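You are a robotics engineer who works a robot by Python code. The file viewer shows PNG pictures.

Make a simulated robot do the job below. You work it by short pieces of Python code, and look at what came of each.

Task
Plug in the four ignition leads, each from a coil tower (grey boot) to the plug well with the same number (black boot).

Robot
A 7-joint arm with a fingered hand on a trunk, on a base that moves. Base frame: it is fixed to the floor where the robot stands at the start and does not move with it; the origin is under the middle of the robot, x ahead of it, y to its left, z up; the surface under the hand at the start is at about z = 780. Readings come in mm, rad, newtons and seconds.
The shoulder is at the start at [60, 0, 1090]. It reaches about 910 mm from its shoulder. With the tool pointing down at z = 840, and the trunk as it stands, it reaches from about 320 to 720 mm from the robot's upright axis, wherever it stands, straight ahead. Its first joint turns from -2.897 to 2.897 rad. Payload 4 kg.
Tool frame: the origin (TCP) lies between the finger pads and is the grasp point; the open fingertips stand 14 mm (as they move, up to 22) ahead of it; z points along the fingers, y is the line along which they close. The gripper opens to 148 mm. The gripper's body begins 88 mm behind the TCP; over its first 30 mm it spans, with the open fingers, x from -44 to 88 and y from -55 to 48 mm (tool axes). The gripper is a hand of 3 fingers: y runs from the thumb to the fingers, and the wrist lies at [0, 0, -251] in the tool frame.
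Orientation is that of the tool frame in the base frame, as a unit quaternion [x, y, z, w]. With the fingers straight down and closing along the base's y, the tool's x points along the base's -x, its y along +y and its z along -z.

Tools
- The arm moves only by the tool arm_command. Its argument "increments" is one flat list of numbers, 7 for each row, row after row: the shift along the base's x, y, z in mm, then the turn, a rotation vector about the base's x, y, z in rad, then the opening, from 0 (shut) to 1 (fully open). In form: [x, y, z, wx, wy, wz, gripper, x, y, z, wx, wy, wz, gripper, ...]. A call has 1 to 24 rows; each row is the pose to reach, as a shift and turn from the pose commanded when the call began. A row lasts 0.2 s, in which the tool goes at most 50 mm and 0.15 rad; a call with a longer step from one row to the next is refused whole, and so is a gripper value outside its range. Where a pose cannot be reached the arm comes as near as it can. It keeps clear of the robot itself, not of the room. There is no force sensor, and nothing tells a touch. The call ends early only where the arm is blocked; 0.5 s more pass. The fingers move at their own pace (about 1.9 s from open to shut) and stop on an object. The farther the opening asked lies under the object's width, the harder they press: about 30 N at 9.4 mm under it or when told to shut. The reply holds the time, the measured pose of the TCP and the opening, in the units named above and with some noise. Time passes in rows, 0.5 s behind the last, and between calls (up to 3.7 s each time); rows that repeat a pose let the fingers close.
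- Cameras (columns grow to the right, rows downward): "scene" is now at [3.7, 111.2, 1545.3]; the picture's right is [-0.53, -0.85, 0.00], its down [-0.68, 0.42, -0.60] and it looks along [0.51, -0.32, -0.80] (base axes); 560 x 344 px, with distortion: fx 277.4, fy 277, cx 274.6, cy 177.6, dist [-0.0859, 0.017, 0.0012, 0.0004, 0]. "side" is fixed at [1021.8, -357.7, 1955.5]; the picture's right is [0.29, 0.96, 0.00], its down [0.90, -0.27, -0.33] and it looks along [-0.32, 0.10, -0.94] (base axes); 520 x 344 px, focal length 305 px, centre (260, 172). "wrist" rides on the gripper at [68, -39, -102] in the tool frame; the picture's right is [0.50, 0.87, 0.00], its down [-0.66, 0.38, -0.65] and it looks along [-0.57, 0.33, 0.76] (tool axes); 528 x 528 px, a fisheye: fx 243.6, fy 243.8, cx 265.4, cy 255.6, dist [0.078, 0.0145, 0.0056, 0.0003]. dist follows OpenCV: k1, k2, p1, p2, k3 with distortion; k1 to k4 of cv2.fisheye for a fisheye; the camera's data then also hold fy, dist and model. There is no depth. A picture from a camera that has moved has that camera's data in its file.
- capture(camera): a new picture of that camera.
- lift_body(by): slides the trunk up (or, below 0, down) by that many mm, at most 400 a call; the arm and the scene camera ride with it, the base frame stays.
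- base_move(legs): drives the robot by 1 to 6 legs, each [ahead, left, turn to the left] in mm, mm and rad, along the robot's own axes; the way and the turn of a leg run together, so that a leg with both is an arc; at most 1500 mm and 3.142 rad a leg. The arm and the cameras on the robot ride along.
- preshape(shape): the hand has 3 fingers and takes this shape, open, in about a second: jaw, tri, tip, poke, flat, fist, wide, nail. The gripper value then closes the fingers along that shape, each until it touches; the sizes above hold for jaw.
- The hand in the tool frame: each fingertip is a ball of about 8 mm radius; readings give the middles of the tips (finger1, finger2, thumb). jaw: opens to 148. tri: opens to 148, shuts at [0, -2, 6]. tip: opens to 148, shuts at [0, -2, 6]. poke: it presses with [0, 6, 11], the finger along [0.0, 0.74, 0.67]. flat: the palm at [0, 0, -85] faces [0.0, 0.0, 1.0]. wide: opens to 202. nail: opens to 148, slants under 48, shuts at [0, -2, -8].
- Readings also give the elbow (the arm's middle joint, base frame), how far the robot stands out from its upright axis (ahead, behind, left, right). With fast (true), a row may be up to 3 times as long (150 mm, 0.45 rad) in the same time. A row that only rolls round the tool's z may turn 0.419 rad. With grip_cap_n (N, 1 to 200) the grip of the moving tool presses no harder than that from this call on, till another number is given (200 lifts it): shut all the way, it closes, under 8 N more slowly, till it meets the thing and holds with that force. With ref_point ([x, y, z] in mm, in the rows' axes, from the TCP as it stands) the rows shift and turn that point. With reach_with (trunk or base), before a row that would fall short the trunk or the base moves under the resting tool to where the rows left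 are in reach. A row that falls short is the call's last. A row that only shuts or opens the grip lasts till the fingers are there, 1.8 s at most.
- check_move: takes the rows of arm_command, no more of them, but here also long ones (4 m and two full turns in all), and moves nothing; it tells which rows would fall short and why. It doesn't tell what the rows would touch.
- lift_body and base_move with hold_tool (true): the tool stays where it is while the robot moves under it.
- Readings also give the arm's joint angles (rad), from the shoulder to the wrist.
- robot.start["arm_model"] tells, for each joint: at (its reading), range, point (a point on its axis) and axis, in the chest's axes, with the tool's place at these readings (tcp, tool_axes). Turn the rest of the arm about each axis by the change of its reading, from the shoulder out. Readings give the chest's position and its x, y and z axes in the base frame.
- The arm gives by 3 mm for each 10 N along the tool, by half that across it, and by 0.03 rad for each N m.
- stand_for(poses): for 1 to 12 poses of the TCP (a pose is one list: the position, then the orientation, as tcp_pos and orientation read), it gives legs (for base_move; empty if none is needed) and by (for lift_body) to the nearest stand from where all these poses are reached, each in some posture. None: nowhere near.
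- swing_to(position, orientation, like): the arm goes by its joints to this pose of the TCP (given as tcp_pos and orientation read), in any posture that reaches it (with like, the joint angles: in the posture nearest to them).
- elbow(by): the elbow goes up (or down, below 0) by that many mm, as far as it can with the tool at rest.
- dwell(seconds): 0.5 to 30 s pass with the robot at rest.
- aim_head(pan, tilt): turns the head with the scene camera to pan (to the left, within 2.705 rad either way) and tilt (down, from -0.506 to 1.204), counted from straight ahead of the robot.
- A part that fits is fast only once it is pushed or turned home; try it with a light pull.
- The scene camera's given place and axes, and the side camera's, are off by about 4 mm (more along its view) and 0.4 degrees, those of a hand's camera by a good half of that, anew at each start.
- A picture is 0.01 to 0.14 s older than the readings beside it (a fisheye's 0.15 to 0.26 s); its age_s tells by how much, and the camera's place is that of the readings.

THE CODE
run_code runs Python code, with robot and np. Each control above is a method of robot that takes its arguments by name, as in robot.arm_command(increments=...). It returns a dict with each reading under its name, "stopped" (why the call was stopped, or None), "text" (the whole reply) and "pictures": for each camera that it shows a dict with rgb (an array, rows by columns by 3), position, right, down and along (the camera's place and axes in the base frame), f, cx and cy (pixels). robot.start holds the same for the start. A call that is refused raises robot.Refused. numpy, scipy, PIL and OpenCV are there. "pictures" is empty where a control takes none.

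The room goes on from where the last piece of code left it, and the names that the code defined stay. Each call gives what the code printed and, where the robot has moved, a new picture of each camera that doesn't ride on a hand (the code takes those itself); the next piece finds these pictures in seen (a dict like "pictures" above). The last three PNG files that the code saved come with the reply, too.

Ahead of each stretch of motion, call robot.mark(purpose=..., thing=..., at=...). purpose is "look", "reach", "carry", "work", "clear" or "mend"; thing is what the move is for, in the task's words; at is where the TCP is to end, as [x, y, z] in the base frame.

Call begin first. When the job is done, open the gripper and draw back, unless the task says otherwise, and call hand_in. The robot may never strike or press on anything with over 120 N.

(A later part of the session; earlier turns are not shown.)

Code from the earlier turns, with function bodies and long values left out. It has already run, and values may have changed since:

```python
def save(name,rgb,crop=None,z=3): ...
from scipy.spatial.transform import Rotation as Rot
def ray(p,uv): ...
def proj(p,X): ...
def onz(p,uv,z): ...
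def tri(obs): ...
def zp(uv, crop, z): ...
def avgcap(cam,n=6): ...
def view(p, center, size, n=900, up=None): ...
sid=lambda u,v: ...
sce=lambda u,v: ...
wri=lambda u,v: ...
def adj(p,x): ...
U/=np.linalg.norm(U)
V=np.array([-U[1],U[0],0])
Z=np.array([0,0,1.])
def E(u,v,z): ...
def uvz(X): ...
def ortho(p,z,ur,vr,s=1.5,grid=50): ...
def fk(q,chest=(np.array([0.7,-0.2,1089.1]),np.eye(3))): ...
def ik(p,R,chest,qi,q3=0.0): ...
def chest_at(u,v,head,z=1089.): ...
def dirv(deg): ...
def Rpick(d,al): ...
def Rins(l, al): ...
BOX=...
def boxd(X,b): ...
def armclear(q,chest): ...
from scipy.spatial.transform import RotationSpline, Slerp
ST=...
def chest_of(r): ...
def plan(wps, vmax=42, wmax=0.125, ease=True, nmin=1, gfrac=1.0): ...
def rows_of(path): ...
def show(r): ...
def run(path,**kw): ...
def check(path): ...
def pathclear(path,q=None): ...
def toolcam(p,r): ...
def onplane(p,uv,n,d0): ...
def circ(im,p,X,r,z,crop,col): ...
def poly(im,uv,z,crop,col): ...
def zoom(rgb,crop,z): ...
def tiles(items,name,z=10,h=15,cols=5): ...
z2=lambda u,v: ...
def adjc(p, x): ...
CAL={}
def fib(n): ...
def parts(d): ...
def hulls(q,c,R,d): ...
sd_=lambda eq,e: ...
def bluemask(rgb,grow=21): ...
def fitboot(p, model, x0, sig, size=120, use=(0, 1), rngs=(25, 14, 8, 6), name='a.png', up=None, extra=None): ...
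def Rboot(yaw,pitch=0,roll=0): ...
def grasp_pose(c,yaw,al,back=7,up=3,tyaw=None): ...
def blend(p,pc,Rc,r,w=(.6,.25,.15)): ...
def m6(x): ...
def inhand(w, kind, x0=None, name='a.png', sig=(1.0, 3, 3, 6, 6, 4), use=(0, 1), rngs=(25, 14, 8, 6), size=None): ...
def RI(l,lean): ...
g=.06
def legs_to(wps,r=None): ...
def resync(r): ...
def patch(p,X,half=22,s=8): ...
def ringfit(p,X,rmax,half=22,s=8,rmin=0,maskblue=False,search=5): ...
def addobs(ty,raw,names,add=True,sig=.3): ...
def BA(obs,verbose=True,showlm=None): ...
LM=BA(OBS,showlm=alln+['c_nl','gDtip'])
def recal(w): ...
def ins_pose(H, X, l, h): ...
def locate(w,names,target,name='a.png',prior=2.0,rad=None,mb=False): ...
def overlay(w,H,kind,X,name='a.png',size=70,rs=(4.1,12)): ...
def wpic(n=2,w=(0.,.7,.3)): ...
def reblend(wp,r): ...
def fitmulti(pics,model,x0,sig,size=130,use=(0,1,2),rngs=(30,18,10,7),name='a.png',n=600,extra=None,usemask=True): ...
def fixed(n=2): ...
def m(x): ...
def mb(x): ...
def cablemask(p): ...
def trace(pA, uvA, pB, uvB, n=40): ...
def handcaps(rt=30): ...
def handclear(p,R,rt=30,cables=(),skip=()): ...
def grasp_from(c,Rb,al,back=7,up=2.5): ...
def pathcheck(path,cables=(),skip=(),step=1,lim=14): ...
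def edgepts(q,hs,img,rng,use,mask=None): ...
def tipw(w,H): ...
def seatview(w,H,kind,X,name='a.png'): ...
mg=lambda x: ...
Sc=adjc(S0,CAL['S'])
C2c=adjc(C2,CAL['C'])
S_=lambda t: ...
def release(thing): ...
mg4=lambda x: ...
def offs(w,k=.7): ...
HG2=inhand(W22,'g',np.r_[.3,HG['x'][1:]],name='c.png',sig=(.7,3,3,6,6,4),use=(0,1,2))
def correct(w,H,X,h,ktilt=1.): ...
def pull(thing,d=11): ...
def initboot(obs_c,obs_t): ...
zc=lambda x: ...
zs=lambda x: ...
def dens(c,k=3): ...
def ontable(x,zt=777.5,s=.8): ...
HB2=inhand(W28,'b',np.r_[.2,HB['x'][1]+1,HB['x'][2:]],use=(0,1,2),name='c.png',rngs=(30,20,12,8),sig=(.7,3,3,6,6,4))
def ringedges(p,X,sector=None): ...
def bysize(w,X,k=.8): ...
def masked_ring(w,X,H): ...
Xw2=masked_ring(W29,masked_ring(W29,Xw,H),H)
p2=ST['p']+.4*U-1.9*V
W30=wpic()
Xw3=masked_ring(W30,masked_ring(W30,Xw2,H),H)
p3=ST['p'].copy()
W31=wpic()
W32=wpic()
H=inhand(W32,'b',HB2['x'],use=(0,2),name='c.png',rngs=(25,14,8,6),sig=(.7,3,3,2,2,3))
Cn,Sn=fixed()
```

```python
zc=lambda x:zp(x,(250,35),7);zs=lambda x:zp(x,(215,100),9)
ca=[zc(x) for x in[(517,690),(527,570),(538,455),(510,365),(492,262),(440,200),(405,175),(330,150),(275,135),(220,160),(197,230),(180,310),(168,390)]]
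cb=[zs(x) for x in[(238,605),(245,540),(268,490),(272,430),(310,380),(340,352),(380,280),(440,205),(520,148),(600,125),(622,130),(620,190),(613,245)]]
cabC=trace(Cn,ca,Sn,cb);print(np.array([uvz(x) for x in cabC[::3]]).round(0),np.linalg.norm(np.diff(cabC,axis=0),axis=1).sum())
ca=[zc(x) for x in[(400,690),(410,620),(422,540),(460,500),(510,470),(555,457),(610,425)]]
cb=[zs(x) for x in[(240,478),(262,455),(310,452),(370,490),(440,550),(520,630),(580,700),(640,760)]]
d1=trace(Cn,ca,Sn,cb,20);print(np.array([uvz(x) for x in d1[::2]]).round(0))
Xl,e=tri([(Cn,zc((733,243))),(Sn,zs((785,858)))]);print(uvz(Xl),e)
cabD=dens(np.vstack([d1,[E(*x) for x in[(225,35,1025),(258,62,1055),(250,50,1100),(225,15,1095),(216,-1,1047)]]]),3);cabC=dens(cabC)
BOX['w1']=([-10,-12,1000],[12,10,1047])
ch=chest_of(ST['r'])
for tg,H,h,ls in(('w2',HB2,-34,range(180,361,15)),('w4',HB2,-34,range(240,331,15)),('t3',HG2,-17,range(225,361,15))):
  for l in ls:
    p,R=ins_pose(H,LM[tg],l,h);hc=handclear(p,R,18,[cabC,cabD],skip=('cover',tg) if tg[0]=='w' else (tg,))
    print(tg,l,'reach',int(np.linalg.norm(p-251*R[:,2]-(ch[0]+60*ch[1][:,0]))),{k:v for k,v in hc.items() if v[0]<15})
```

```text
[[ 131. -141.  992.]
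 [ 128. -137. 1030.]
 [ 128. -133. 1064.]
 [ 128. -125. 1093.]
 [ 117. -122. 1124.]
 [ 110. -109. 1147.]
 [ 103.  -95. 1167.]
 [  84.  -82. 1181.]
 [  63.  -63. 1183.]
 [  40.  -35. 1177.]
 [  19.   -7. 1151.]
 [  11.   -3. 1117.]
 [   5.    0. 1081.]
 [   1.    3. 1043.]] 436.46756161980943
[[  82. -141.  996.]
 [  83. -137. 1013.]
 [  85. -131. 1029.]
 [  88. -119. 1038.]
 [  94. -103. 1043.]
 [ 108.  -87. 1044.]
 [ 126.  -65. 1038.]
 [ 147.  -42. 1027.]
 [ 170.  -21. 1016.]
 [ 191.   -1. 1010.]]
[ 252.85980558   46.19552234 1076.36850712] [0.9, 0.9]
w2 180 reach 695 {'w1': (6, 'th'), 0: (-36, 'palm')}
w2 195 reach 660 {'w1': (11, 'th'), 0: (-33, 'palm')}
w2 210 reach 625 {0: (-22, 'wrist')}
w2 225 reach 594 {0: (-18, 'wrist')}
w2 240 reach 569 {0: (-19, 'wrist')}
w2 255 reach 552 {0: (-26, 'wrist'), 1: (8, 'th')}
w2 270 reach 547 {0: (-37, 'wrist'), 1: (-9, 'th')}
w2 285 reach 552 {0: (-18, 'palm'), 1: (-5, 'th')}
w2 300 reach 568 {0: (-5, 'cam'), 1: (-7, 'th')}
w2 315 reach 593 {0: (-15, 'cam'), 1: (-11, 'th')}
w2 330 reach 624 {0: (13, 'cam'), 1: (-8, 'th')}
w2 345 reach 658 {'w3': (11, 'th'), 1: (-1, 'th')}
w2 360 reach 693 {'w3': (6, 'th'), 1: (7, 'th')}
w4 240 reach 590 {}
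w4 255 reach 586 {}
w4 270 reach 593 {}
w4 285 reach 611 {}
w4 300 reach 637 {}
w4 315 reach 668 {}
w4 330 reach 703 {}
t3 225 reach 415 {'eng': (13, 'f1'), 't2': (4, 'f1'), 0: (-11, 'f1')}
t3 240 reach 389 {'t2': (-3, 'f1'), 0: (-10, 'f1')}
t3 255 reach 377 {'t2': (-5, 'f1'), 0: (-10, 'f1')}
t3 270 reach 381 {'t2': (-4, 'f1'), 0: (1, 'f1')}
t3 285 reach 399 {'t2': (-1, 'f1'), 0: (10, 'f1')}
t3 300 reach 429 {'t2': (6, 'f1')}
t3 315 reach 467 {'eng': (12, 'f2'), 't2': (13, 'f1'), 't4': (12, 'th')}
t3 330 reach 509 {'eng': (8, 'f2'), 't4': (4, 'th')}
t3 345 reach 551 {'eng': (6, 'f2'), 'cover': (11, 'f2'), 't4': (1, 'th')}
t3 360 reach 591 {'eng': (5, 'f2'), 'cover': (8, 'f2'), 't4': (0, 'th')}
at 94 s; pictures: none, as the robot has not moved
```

```python
xa,sd=fitmulti([Sc,C2c],mg,[58,-320,180],[5,5,5],size=110,use=(0,1),name='a.png');print(xa.round(1))
pg,Rg=grasp_pose(E(xa[0]+1,xa[1]-1,788.5),xa[2],41,back=8,up=3)
hv=pg-48*Rg[:,2]+10*Z
pc,Rc=ST['p'].copy(),ST['R'].copy()
sl=Slerp([0,1],Rot.from_matrix(np.array([Rc,Rg])))
wps=[(pc+6*Z,Rc,.22),(pc+10*Z-40*Rc[:,2],Rc,.3),(E(-55,-140,1065),S_(.15),.3),(E(-10,-275,985),S_(.55),.3),(E(65,-318,895),S_(.92),.3),(hv,Rg,.3)]
pathcheck(plan(wps),[cabC,cabD]);print(handclear(pg,Rg))
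```

```text
[  58.6 -318.6  178.6]
0 [  -9.  -10. 1050.] [-0.6   0.95 -0.7   0.84  0.07  1.22  1.07] 0.0 393 252 {'w1': (-1, 'f1'), 0: (8, 'f1')}
4 [ -55. -144. 1064.] [-0.87  0.56 -0.7   1.42  0.06  1.12  1.24] 0.0 401 324 {}
8 [ -22. -257. 1004.] [-0.78  0.28 -0.69  1.96  0.4   0.91  1.07] 0.0 401 290 {}
12 [  31. -308.  935.] [-0.39  0.43 -0.69  2.19  0.96  1.07  0.45] 0.0 401 221 {}
16 [ 102. -321.  846.] [-0.04  0.93 -0.69  2.06  1.22  1.46  0.07] 0.0 353 181 {}
17 rows every row is in reach
fingertips at the last pose, as now bent (base frame): [[593.0, -460.0, 839.0], [582.0, -489.0, 840.0], [580.0, -472.0, 852.0]]
{'table': (1, 'f1')}
at 94 s; pictures: scene, side, a.png
```

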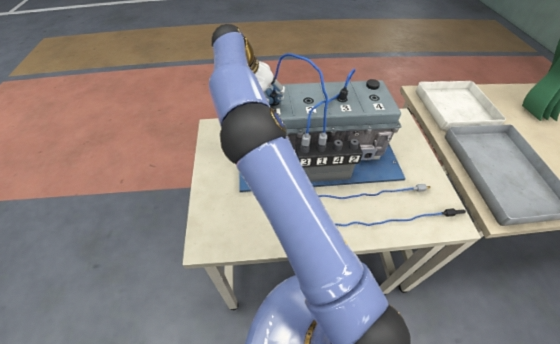

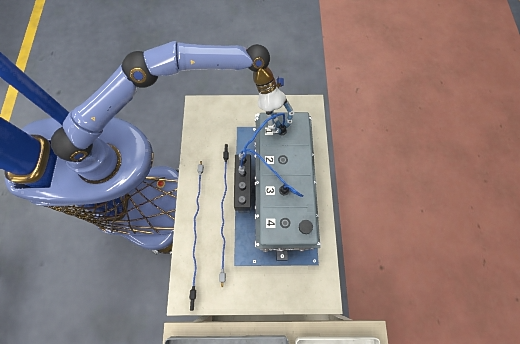

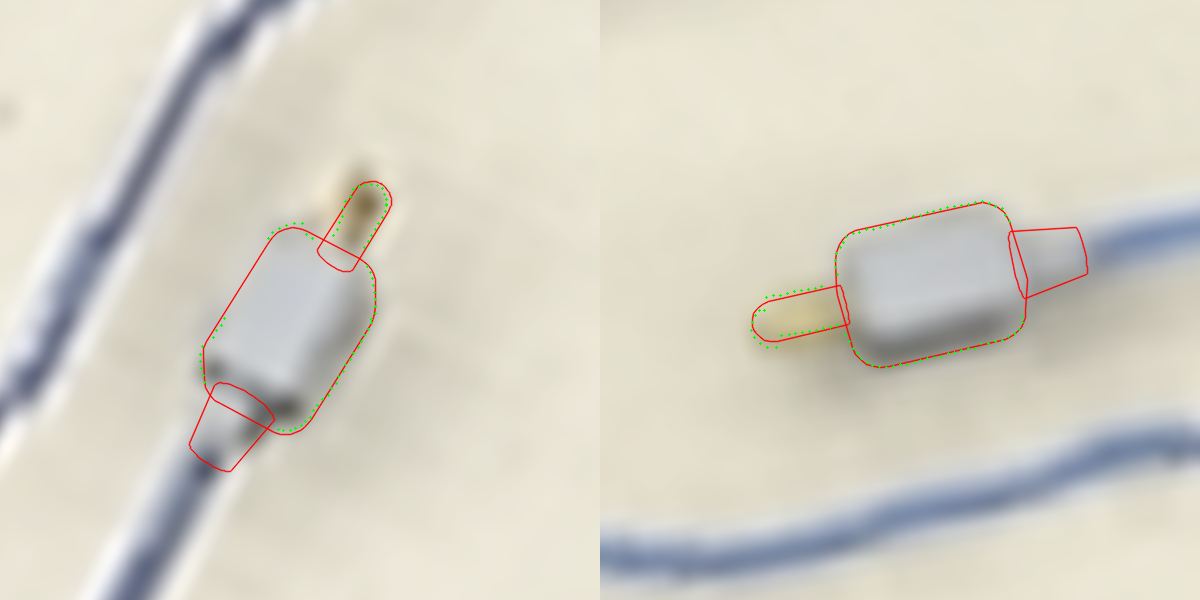

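```python
pc,Rc=release('black boot in well 1')
robot.mark(purpose='reach',thing='grey boot of the third lead',at=list(pg))
r=run([(pc+5*Z,Rc,.22)]+plan(wps))
W33=wpic();save('b.png',W33['rgb'],None,2)
xg,sd=fitboot(W33,mg4,[xa[0],xa[1],788.5,xa[2]],np.array([5,5,1.2,5.]),size=100,rngs=(40,25,14,8));print(xg.round(2),sd.round(2),offs(W33,1))
```

```text
t 94.6 stopped None tcp uvz [  -6.6   -5.1 1031. ] err [-0.9  3.   2.3] [ 0.001  0.001 -0.003] w 24.9 [[18.9, 8.2, 4.9], [-17.3, 5.9, 5.1], [-0.6, -11.9, 1.7]] 
  q [-0.602, 0.974, -0.696, 0.871, 0.077, 1.18, 1.077] elbow [ -62. -407. 1255.] chestz 1089.1
t 98.8 stopped None tcp uvz [ 100.2 -319.2  847.3] err [-1.3  1.5  1.7] [-0.001 -0.001  0.003] w 44.1 [[25.8, 14.6, 6.4], [-25.6, 15.2, 6.1], [-0.4, -30.3, 6.1]] 
  q [0.091, 0.857, -0.534, 2.051, 1.133, 1.34, 0.122] elbow [ 129. -391. 1287.] chestz 1088.7
[  58.86 -319.66  789.59  178.71] [0.42 0.25 0.54 0.26] [-0.76089288  1.16694027  1.73963507]
at 99 s; pictures: scene, side, b.png, a.png
```

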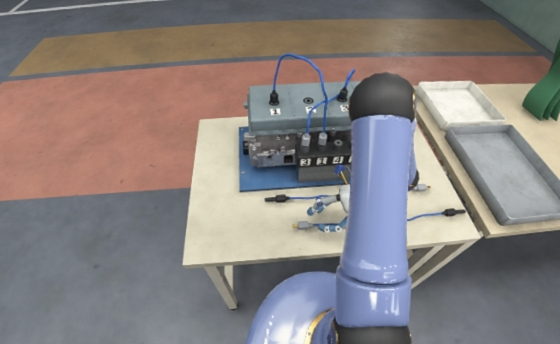

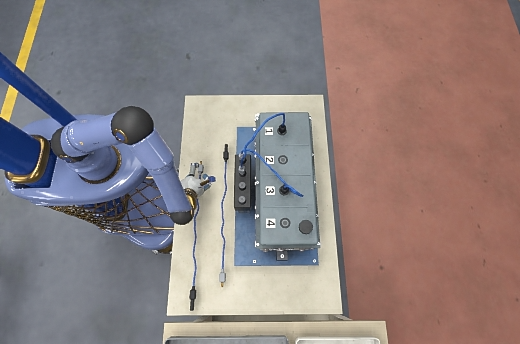

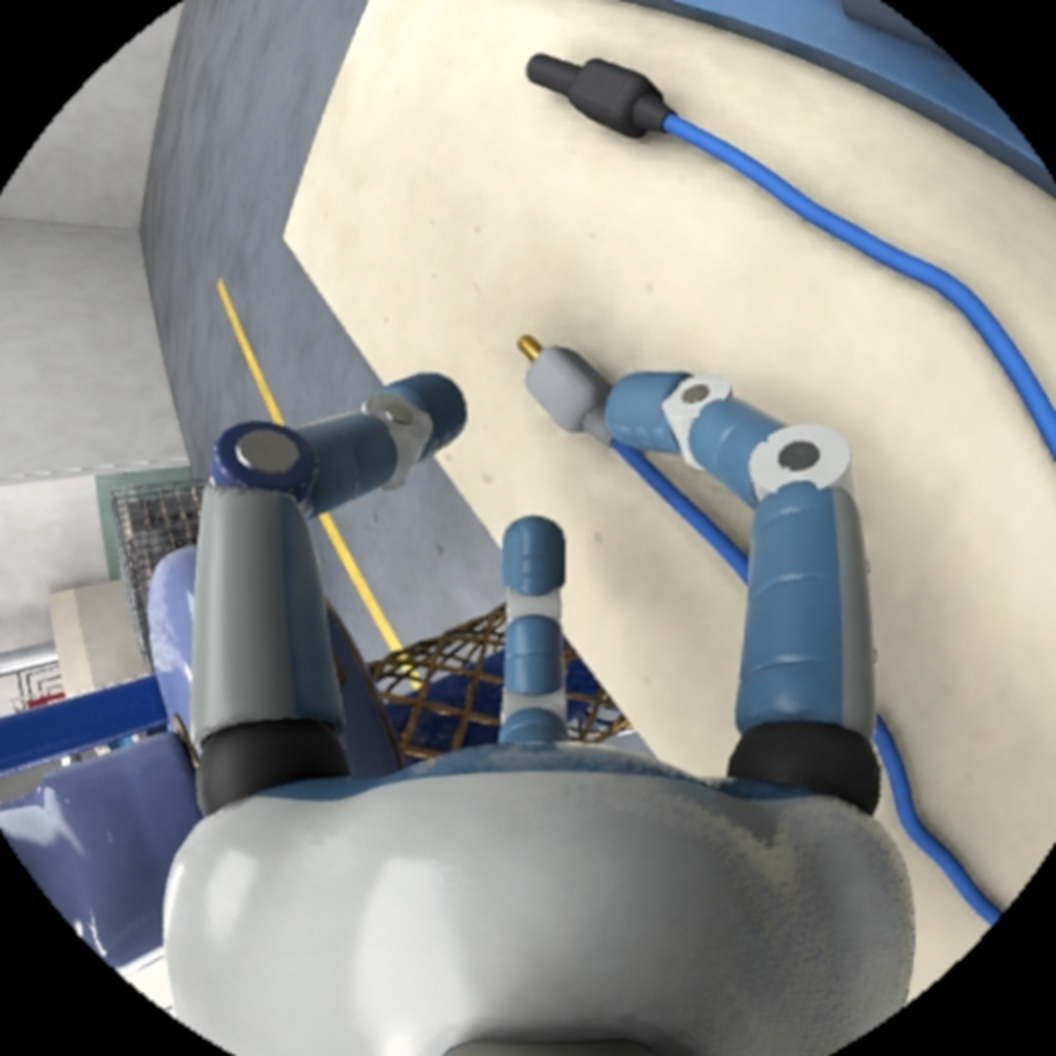

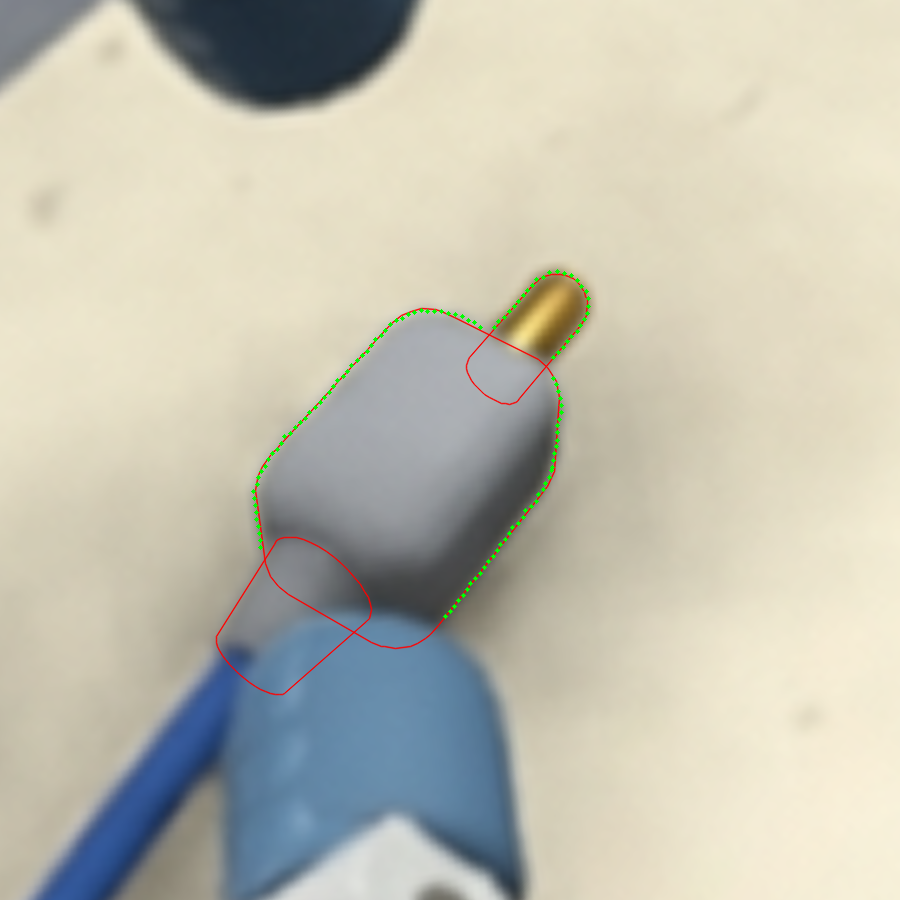

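```python
pg,Rg=grasp_pose(E(xg[0],xg[1],789.2),xg[3],41,back=8.5,up=3);pg=pg-offs(W33)
r=run(plan([(pg-18*Rg[:,2]+5*Z,Rg,.3),(pg,Rg,.3)],vmax=20)+[(pg,Rg,.06)])
W34=wpic();HG=inhand(W34,'g',[0,5,11,38,0,0],use=(0,1,2),rngs=(35,25,14,8,6))
wps=[(ST['p']+25*Z+3*U,ST['R'],g),(E(120,-328,1020),RI(180,-33),g),(E(135,-338,1210),RI(200,-3),g),(E(138,-340,1250),RI(265,15),g),(E(143,-322,1235),RI(348,24),g)]
path=plan(wps,vmax=48,wmax=.148);pathcheck(path,[cabC,cabD])
```

```text
t 101.4 stopped None tcp uvz [  65.  -319.   803.9] err [-0.8  1.4  0.4] [-0.    -0.001 -0.   ] w 23.1 [[16.1, 5.0, 3.7], [-16.0, 4.8, 3.4], [0.2, -9.0, 1.1]] 
  q [0.065, 0.935, -0.452, 2.075, 1.246, 1.25, 0.065] elbow [ 120. -374. 1260.] chestz 1088.7
in hand [-0.35  4.4  11.49 40.02 -0.48  0.84] sd [0.33 0.27 0.53 0.73 0.49 1.84] tip [ -0.07 -17.27  37.3 ]
0 [  69. -320.  829.] [ 0.08  0.86 -0.45  2.1   1.2   1.25  0.11] 0.0 372 171 {}
4 [ 118. -327. 1007.] [ 0.07  0.26 -0.45  2.08  0.66  1.25  0.69] 0.0 401 305 {}
8 [ 134. -337. 1187.] [-0.21 -0.05 -0.45  1.71  0.13  1.55  1.05] 0.0 401 475 {}
12 [ 136. -339. 1234.] [-0.38 -0.16 -0.45  1.65 -0.08  1.56  0.73] 0.0 401 530 {}
16 [ 138. -340. 1249.] [-0.46 -0.28 -0.45  1.71 -0.15  1.47  0.26] 0.0 401 555 {}
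20 [ 139. -338. 1250.] [-0.32 -0.3  -0.45  1.74  0.02  1.41 -0.44] 0.0 401 557 {}
24 [ 141. -331. 1246.] [-0.11 -0.17 -0.45  1.67  0.28  1.52 -1.22] 0.0 401 542 {}
28 [ 143. -322. 1235.] [-0.   -0.01 -0.45  1.57  0.4   1.67 -1.79] 0.0 401 517 {}
29 rows every row is in reach
fingertips at the last pose, as now bent (base frame): [[613.0, -499.0, 1235.0], [628.0, -471.0, 1235.0], [633.0, -491.0, 1232.0]]
at 101 s; pictures: scene, side, a.png
```

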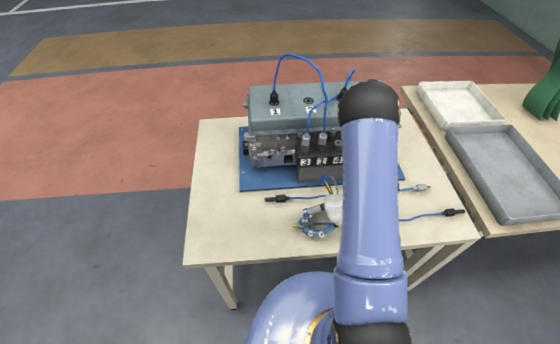

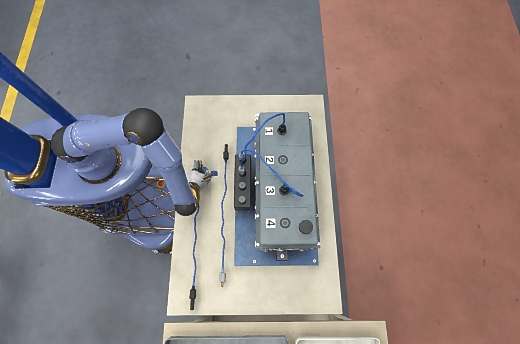

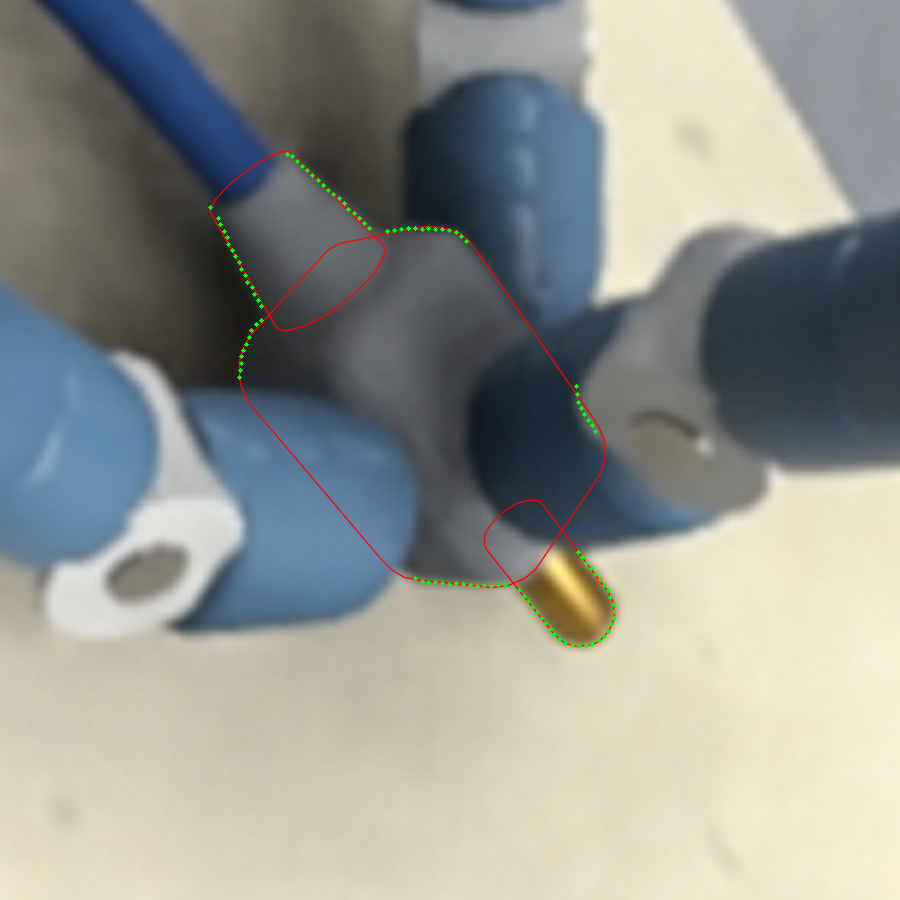

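```python
wps=[(ST['p']+25*Z+3*U,ST['R'],g),(E(120,-332,1010),RI(190,-30),g),(E(135,-340,1185),RI(222,-3),g),(E(138,-342,1248),RI(275,15),g),(E(143,-322,1235),RI(346,24),g)]
path=plan(wps,vmax=49,wmax=.149);print(len(path))
robot.mark(purpose='carry',thing='third lead, grey boot to coil tower 4',at=list(E(192,-145,972)))
if len(path)>24:
    run(plan(wps[:3],vmax=44,wmax=.14));r=run(plan(wps[3:],vmax=44,wmax=.14))
else: r=run(path)
W35=wpic(1);save('b.png',W35['rgb'],None,2)
```

```text
26
t 104.3 stopped None tcp uvz [ 134.9 -339.7 1187.7] err [-0.1  0.3  2.7] [ 0.001  0.004 -0.003] w 21.6 [[14.3, 5.4, 4.5], [-15.3, 4.8, 3.8], [0.3, -5.7, 0.3]] 
  q [-0.517, -0.089, -0.644, 1.723, -0.016, 1.529, 0.712] elbow [ 103. -654. 1427.] chestz 1089.4
t 108.5 stopped None tcp uvz [ 143.1 -320.5 1236.8] err [0.1 1.5 1.8] [ 0.001 -0.001 -0.005] w 19.5 [[14.3, 5.4, 4.5], [-15.3, 4.8, 3.8], [-0.4, -6.8, 2.5]] 
  q [-1.386, -0.56, -1.236, 1.581, -0.143, 1.581, -1.183] elbow [ 255. -662. 1383.] chestz 1089.3
at 109 s; pictures: scene, side, b.png
```

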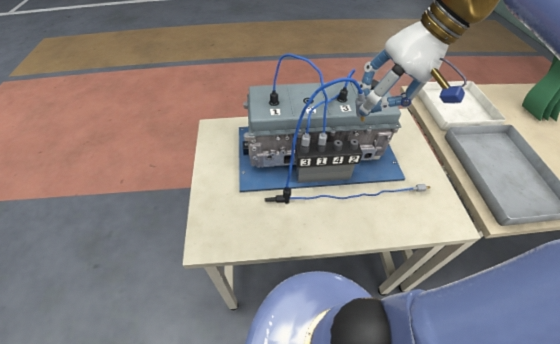

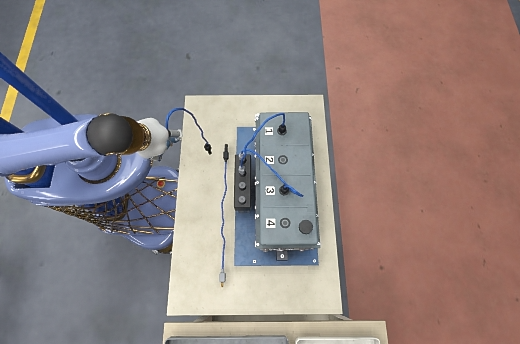

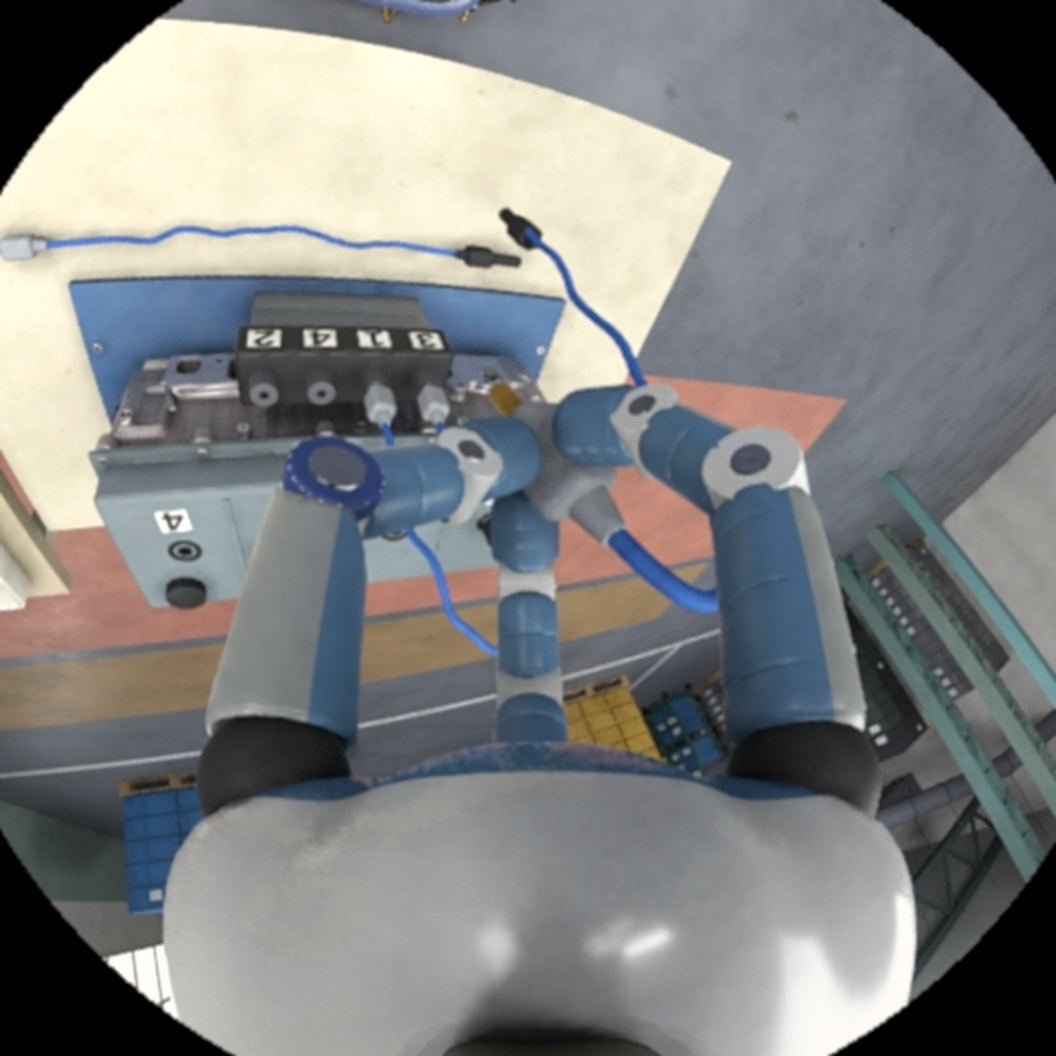

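```python
X,e=tri([(adjc(seen['side'],CAL['S']),(208,149)),(adjc(seen['scene'],CAL['C']),(286,196))]);print(uvz(X),e)
HG1=inhand(W35,'g',np.r_[.2,HG['x'][1]+1.5,HG['x'][2:]],sig=(.7,3,3,6,6,4),use=(0,1,2))
ph,Rh=ins_pose(HG1,LM['t3'],335,13)
path=plan([(E(138,-332,1160),RI(346,28),g),(E(178,-225,1060),RI(339,35),g),(ph+14*Z-9*V,Rh,g),(ph,Rh,g)],vmax=32);pathcheck(path,[cabC,cabD])
```

```text
[  14.52612485 -273.47056665  883.04178333] [2.3, 2.3]
in hand [ 0.2   6.15 12.   38.49  0.54  1.53] sd [0.36 0.32 0.6  0.83 0.54 2.21] tip [ -0.12 -14.82  38.37]
0 [ 141. -327. 1219.] [-1.31 -0.53 -1.23  1.66 -0.09  1.52 -1.25] 0.0 401 505 {}
4 [ 152. -300. 1111.] [-1.51 -1.02 -1.25  1.9  -0.52  1.32 -0.92] 0.0 401 402 {}
8 [ 184. -201. 1046.] [-1.8  -1.45 -1.24  1.68 -0.96  1.43 -0.76] 0.0 391 302 {}
11 [ 192. -145. 1003.] [-1.9  -1.47 -1.38  1.52 -0.97  1.32 -0.85] 0.0 371 234 {}
12 rows every row is in reach
fingertips at the last pose, as now bent (base frame): [[708.0, -339.0, 1005.0], [728.0, -316.0, 1004.0], [727.0, -335.0, 998.0]]
at 114 s; pictures: scene, side, a.png
```

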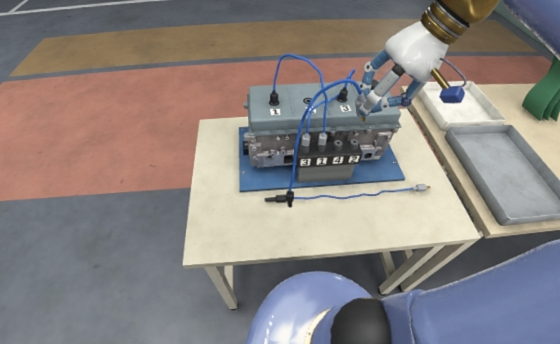

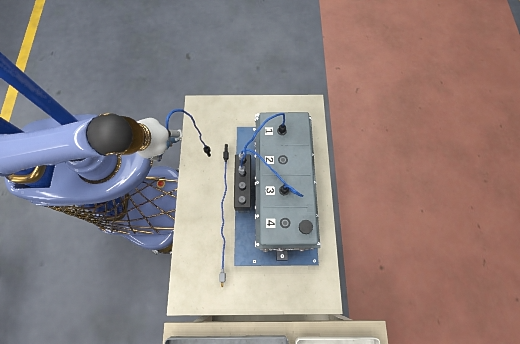

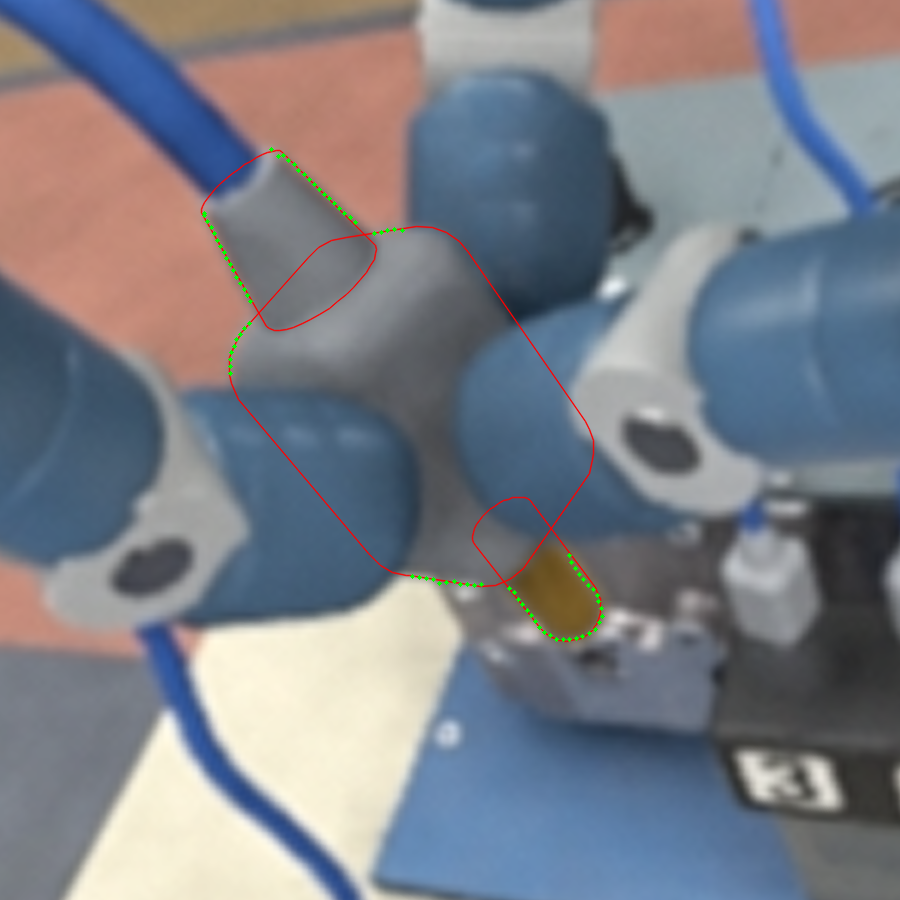

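```python
pk,Rk=grasp_from(E(20,-280,815),Rboot(250,40,0),38.5,back=9.5,up=3)
pw,Rw=ins_pose(HB2,LM['w4'],298,25)
seq=[(E(138,-350,1175),RI(346,28),g),(E(178,-225,1060),RI(339,35),g),(ph,Rh,g),(ph-38*Z,Rh,g),(ph+20*Z,Rh,g),(E(110,-300,980),RI(290,10),g),(pk,Rk,g),(E(60,-290,1000),RI(262,20),g),(E(230,-250,1150),RI(285,32),g),(pw,Rw,g),(pw-68*Z,Rw,g)]
print(robot.check_move(increments=rows_of(seq))['text'])
```

```text
every row is in reach
fingertips at the last pose, as now bent (base frame): [[875.0, -237.0, 1019.0], [904.0, -232.0, 1020.0], [892.0, -246.0, 1014.0]]
at 118 s; pictures: scene, side
```

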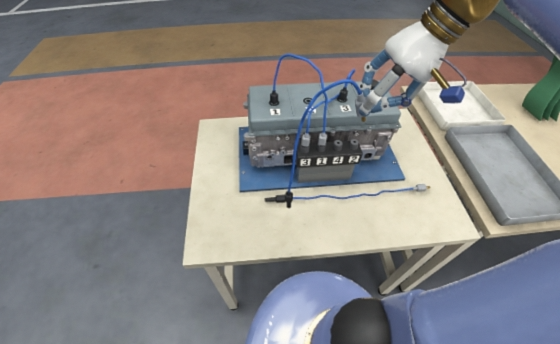

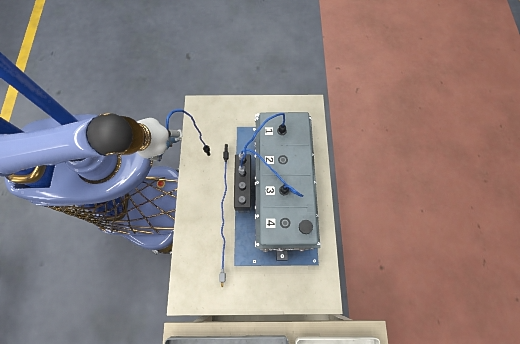

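```python
robot.mark(purpose='carry',thing='grey boot to coil tower 4',at=list(ph-30*Z))
path=plan([(E(135,-350,1165),RI(346,28),g),(E(178,-228,1060),RI(339,35),g),(ph+14*Z-9*V,Rh,g),(ph,Rh,g)],vmax=30)
r=run(path)
W36=wpic(2);HG2=inhand(W36,'g',HG1['x'],name='c.png',sig=(.7,3,3,6,6,4),use=(0,1,2))
Xh,ob=locate(W36,['t3','t4'],'t3');overlay(W36,HG2,'g',Xh);save('b.png',W36['rgb'],None,2)
```

```text
t 122.1 stopped None tcp uvz [ 191.7 -144.  1004.6] err [-0.1  1.   2. ] [-0.001  0.     0.003] w 19.8 [[14.3, 5.4, 4.5], [-15.3, 4.8, 3.8], [-0.1, -7.8, 2.4]] 
  q [-1.922, -1.042, -1.855, 1.508, -0.363, 1.056, -1.227] elbow [ 353. -529. 1247.] chestz 1089.3
in hand [ 0.1   6.04 12.72 45.48 -0.47  1.53] sd [0.3  0.26 0.53 0.94 0.57 2.1 ] tip [  0.37 -17.99  36.34]
t3 [0.06 1.31] 0.07; t4 [0.24 1.14] 0.03; 
shift [0.31 0.93 0.38] [0.15 0.54 0.51] res [-0.  -0.2  0.1  0.3]
hole-tip [ -2.95   3.09 -13.97] axis [ 0.103 -0.068 -0.992]
at 122 s; pictures: scene, side, c.png, a.png, b.png
```

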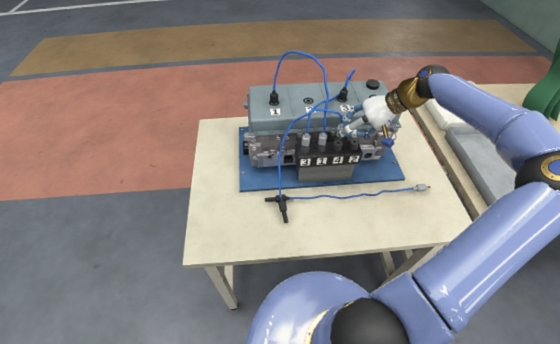

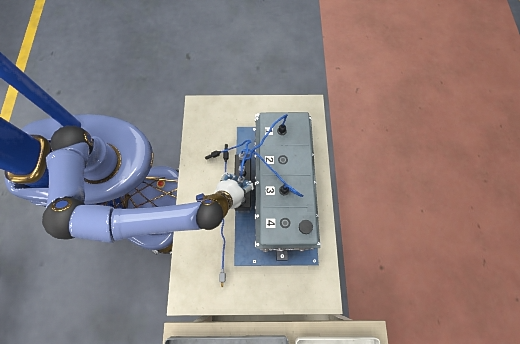

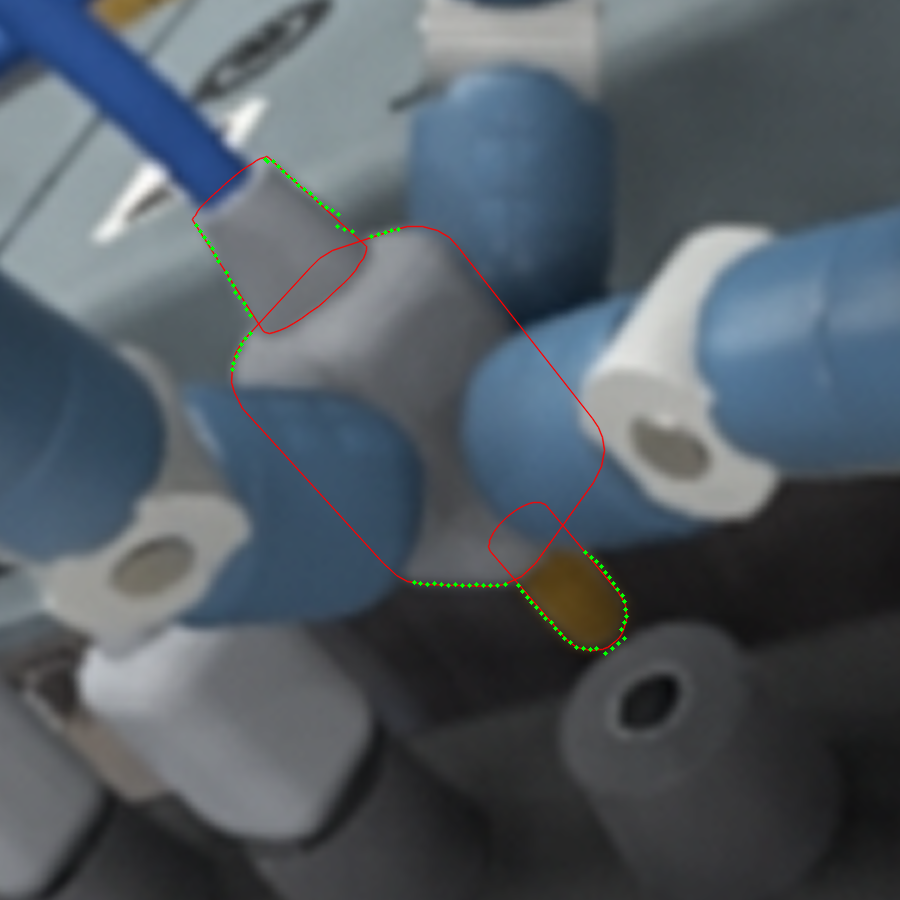

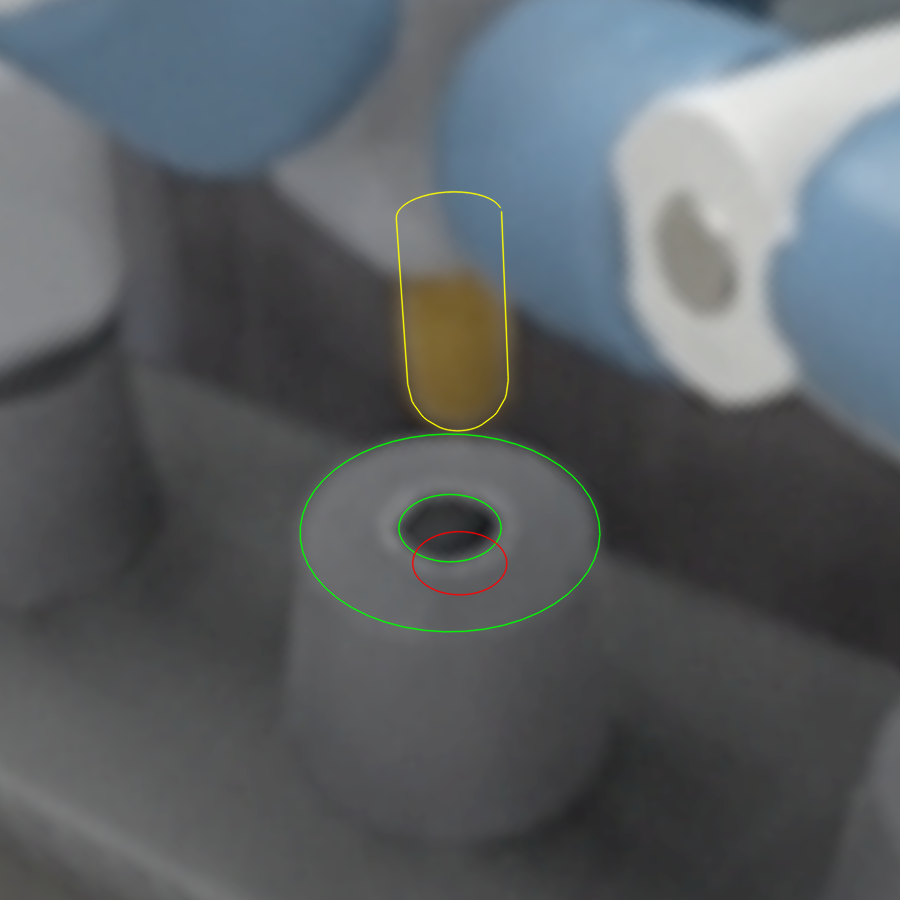

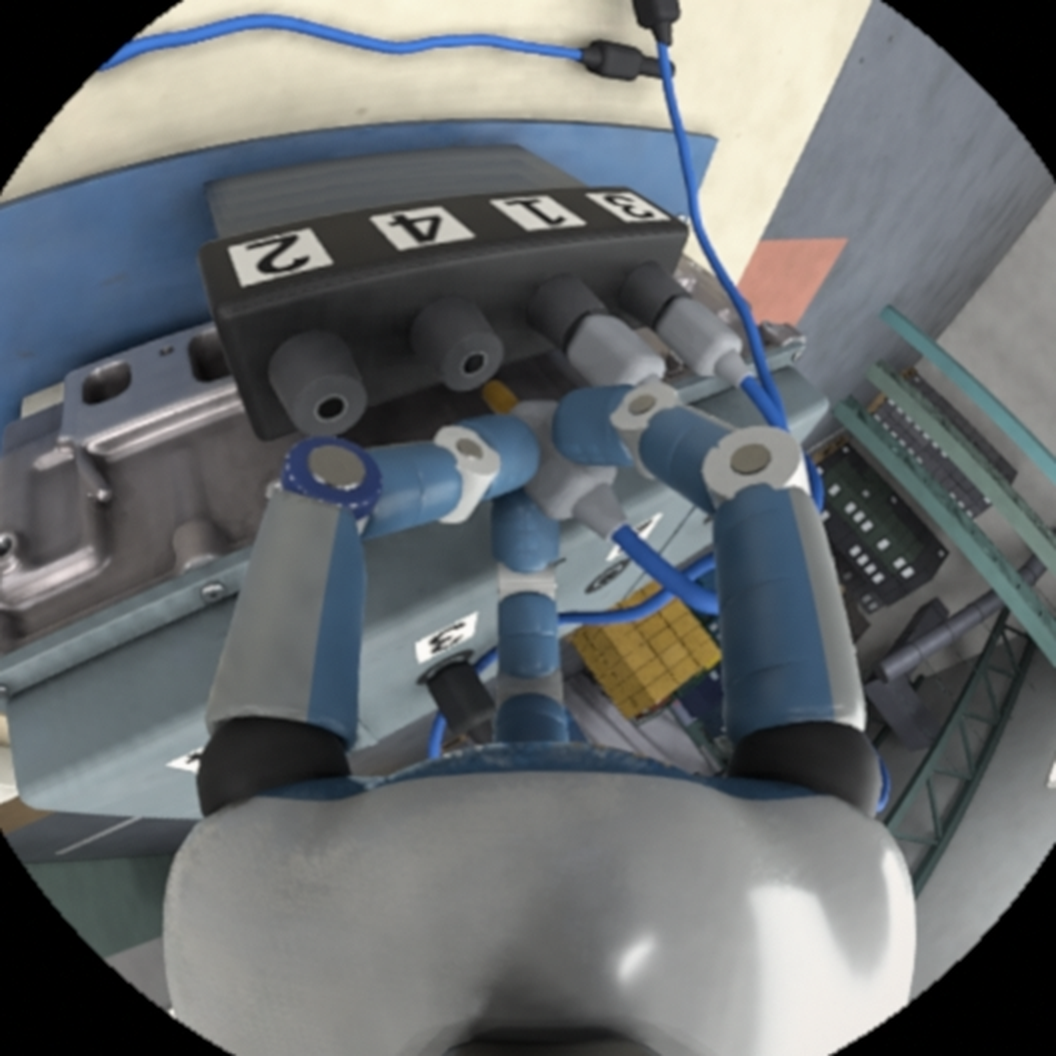

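```python
p1,R1=correct(W36,HG2,Xh,2.5,.85)
robot.mark(purpose='work',thing='grey boot into coil tower 4',at=list(p1-20*Z))
r=run(plan([(p1,R1,g)],vmax=6,wmax=.06,ease=False))
W37=wpic(1);H=inhand(W37,'g',HG2['x'],name='c.png',sig=(.5,1,1,2,2,2),use=(0,1,2),rngs=(10,8,6))
Xh2,ob=locate(W37,['t4'],'t3',name='b.png',prior=1.0)
overlay(W37,H,'g',Xh2)
```

```text
t 123.1 stopped None tcp uvz [ 192.1 -143.1  991.8] err [-0.2  1.   1.7] [ 0.001  0.    -0.005] w 19.8 [[14.3, 5.4, 4.5], [-15.3, 4.8, 3.8], [-0.1, -7.8, 2.4]] 
  q [-1.871, -1.126, -1.831, 1.539, -0.347, 0.998, -1.288] elbow [ 367. -535. 1226.] chestz 1089.3
in hand [ 0.02  6.27 13.02 45.23 -0.37  1.59] sd [0.25 0.21 0.44 0.75 0.47 1.48] tip [  0.23 -17.65  36.75]
t4 [-1.69 -2.15] 0.19; 
shift [-1.86 -1.09 -0.77] [0.2  0.8  0.65] res [-0.2  0.4]
hole-tip [-1.55 -2.51 -3.03] axis [ 0.011 -0.007 -1.   ]
at 123 s; pictures: scene, side, c.png, b.png, a.png
```

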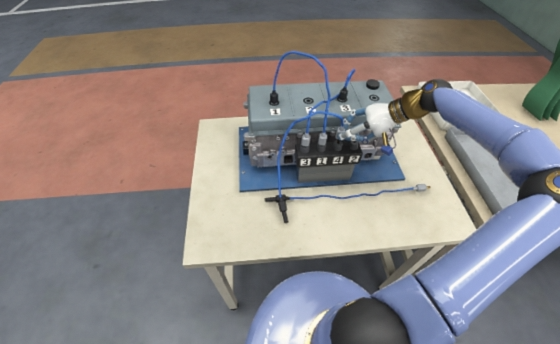

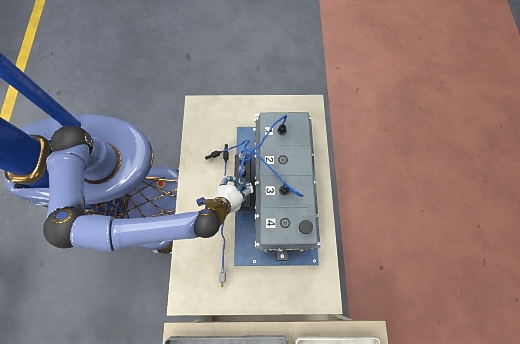

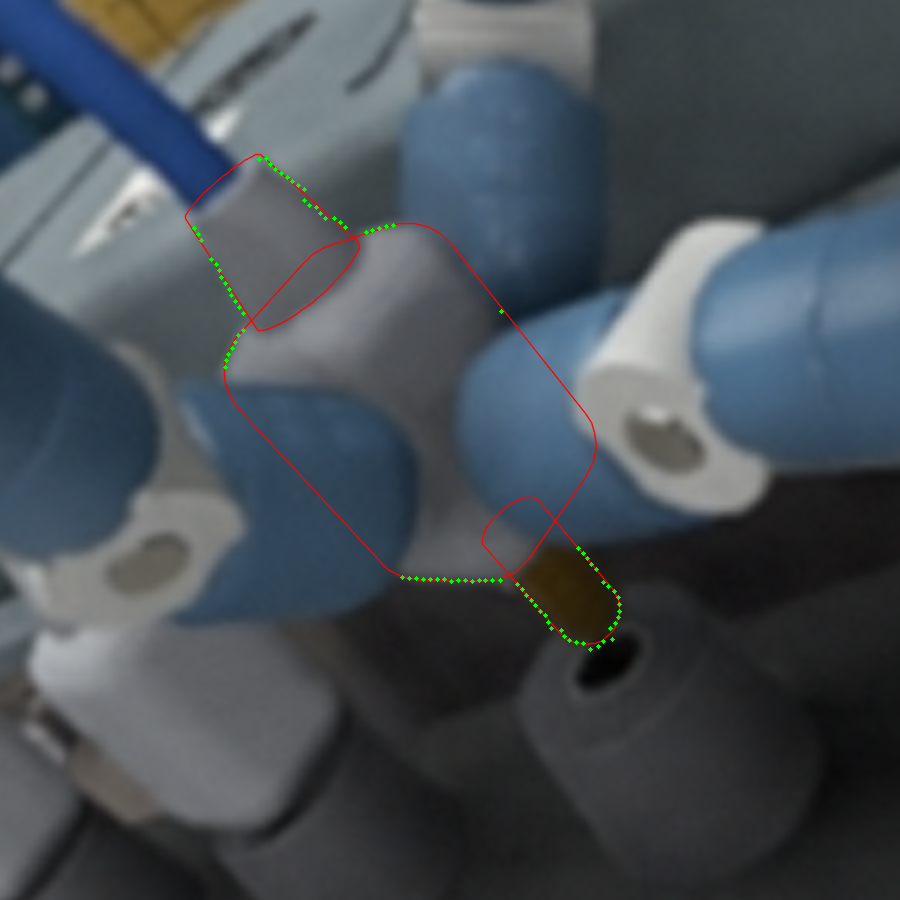

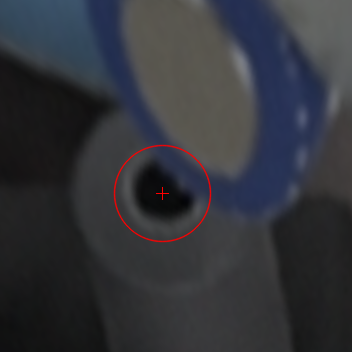

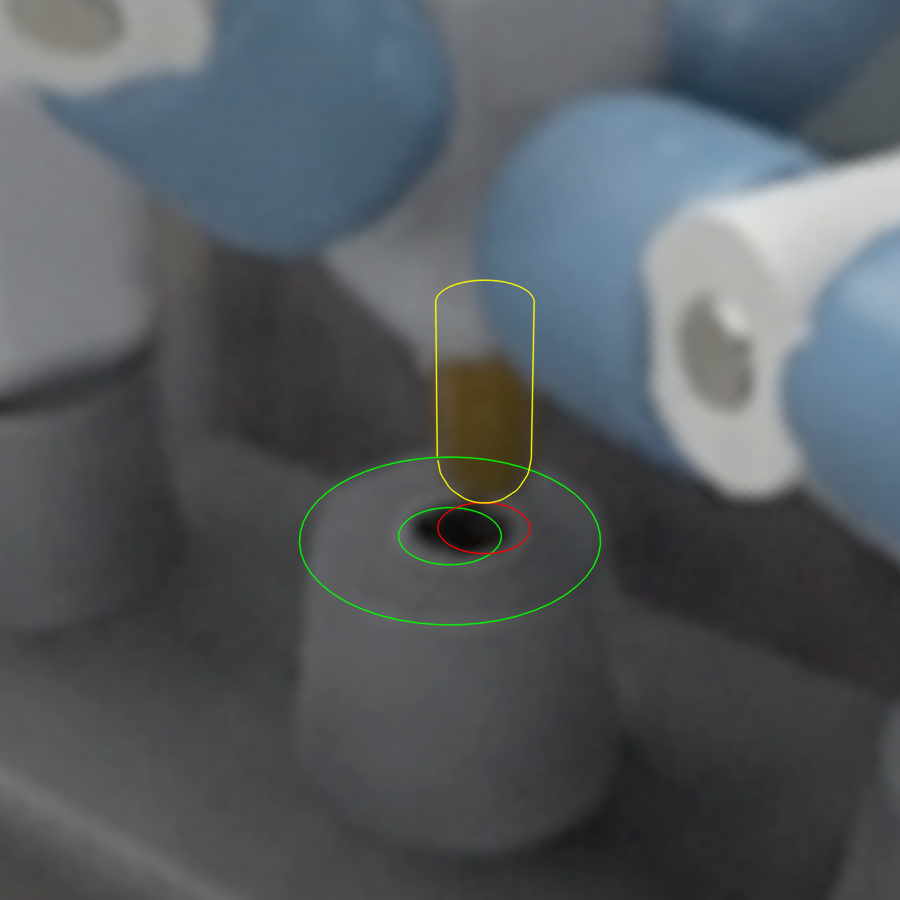

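```python
W38=wpic(2);H=inhand(W38,'g',H['x'],name='c.png',sig=(.5,1,1,2,2,2),use=(0,1,2),rngs=(10,8,6))
def darkspot(w,X,r=6):
    im=patch(w,X,10,10).astype(float).mean(2);gq=(np.arange(200)+.5)/10-10;yy,xx=np.meshgrid(gq,gq,indexing='ij')
    c=np.zeros(2)
    for i in range(4):
        m=np.hypot(xx-c[0],yy-c[1])<r;th=(np.percentile(im[m],8)+np.percentile(im[m],75))/2;k=m&(im<th);c=np.array([xx[k].mean(),yy[k].mean()])
    print('spot',c.round(2),'dia',round(2*np.sqrt(k.sum()/100/np.pi),1));return X+c[0]*U-c[1]*V
Xh2=darkspot(W38,Xh);overlay(W38,H,'g',Xh2);print(uvz(Xh2))
```

```text
in hand [-0.08  6.38 13.3  45.31 -0.39  1.35] sd [0.24 0.21 0.43 0.74 0.46 1.49] tip [  0.15 -17.57  37.01]
spot [-0.91  1.84] dia 7.4
hole-tip [-0.11 -2.5  -1.76] axis [ 0.012 -0.008 -1.   ]
[ 179.95166243 -140.88070181  950.73412004]
at 123 s; pictures: c.png, a.png
```

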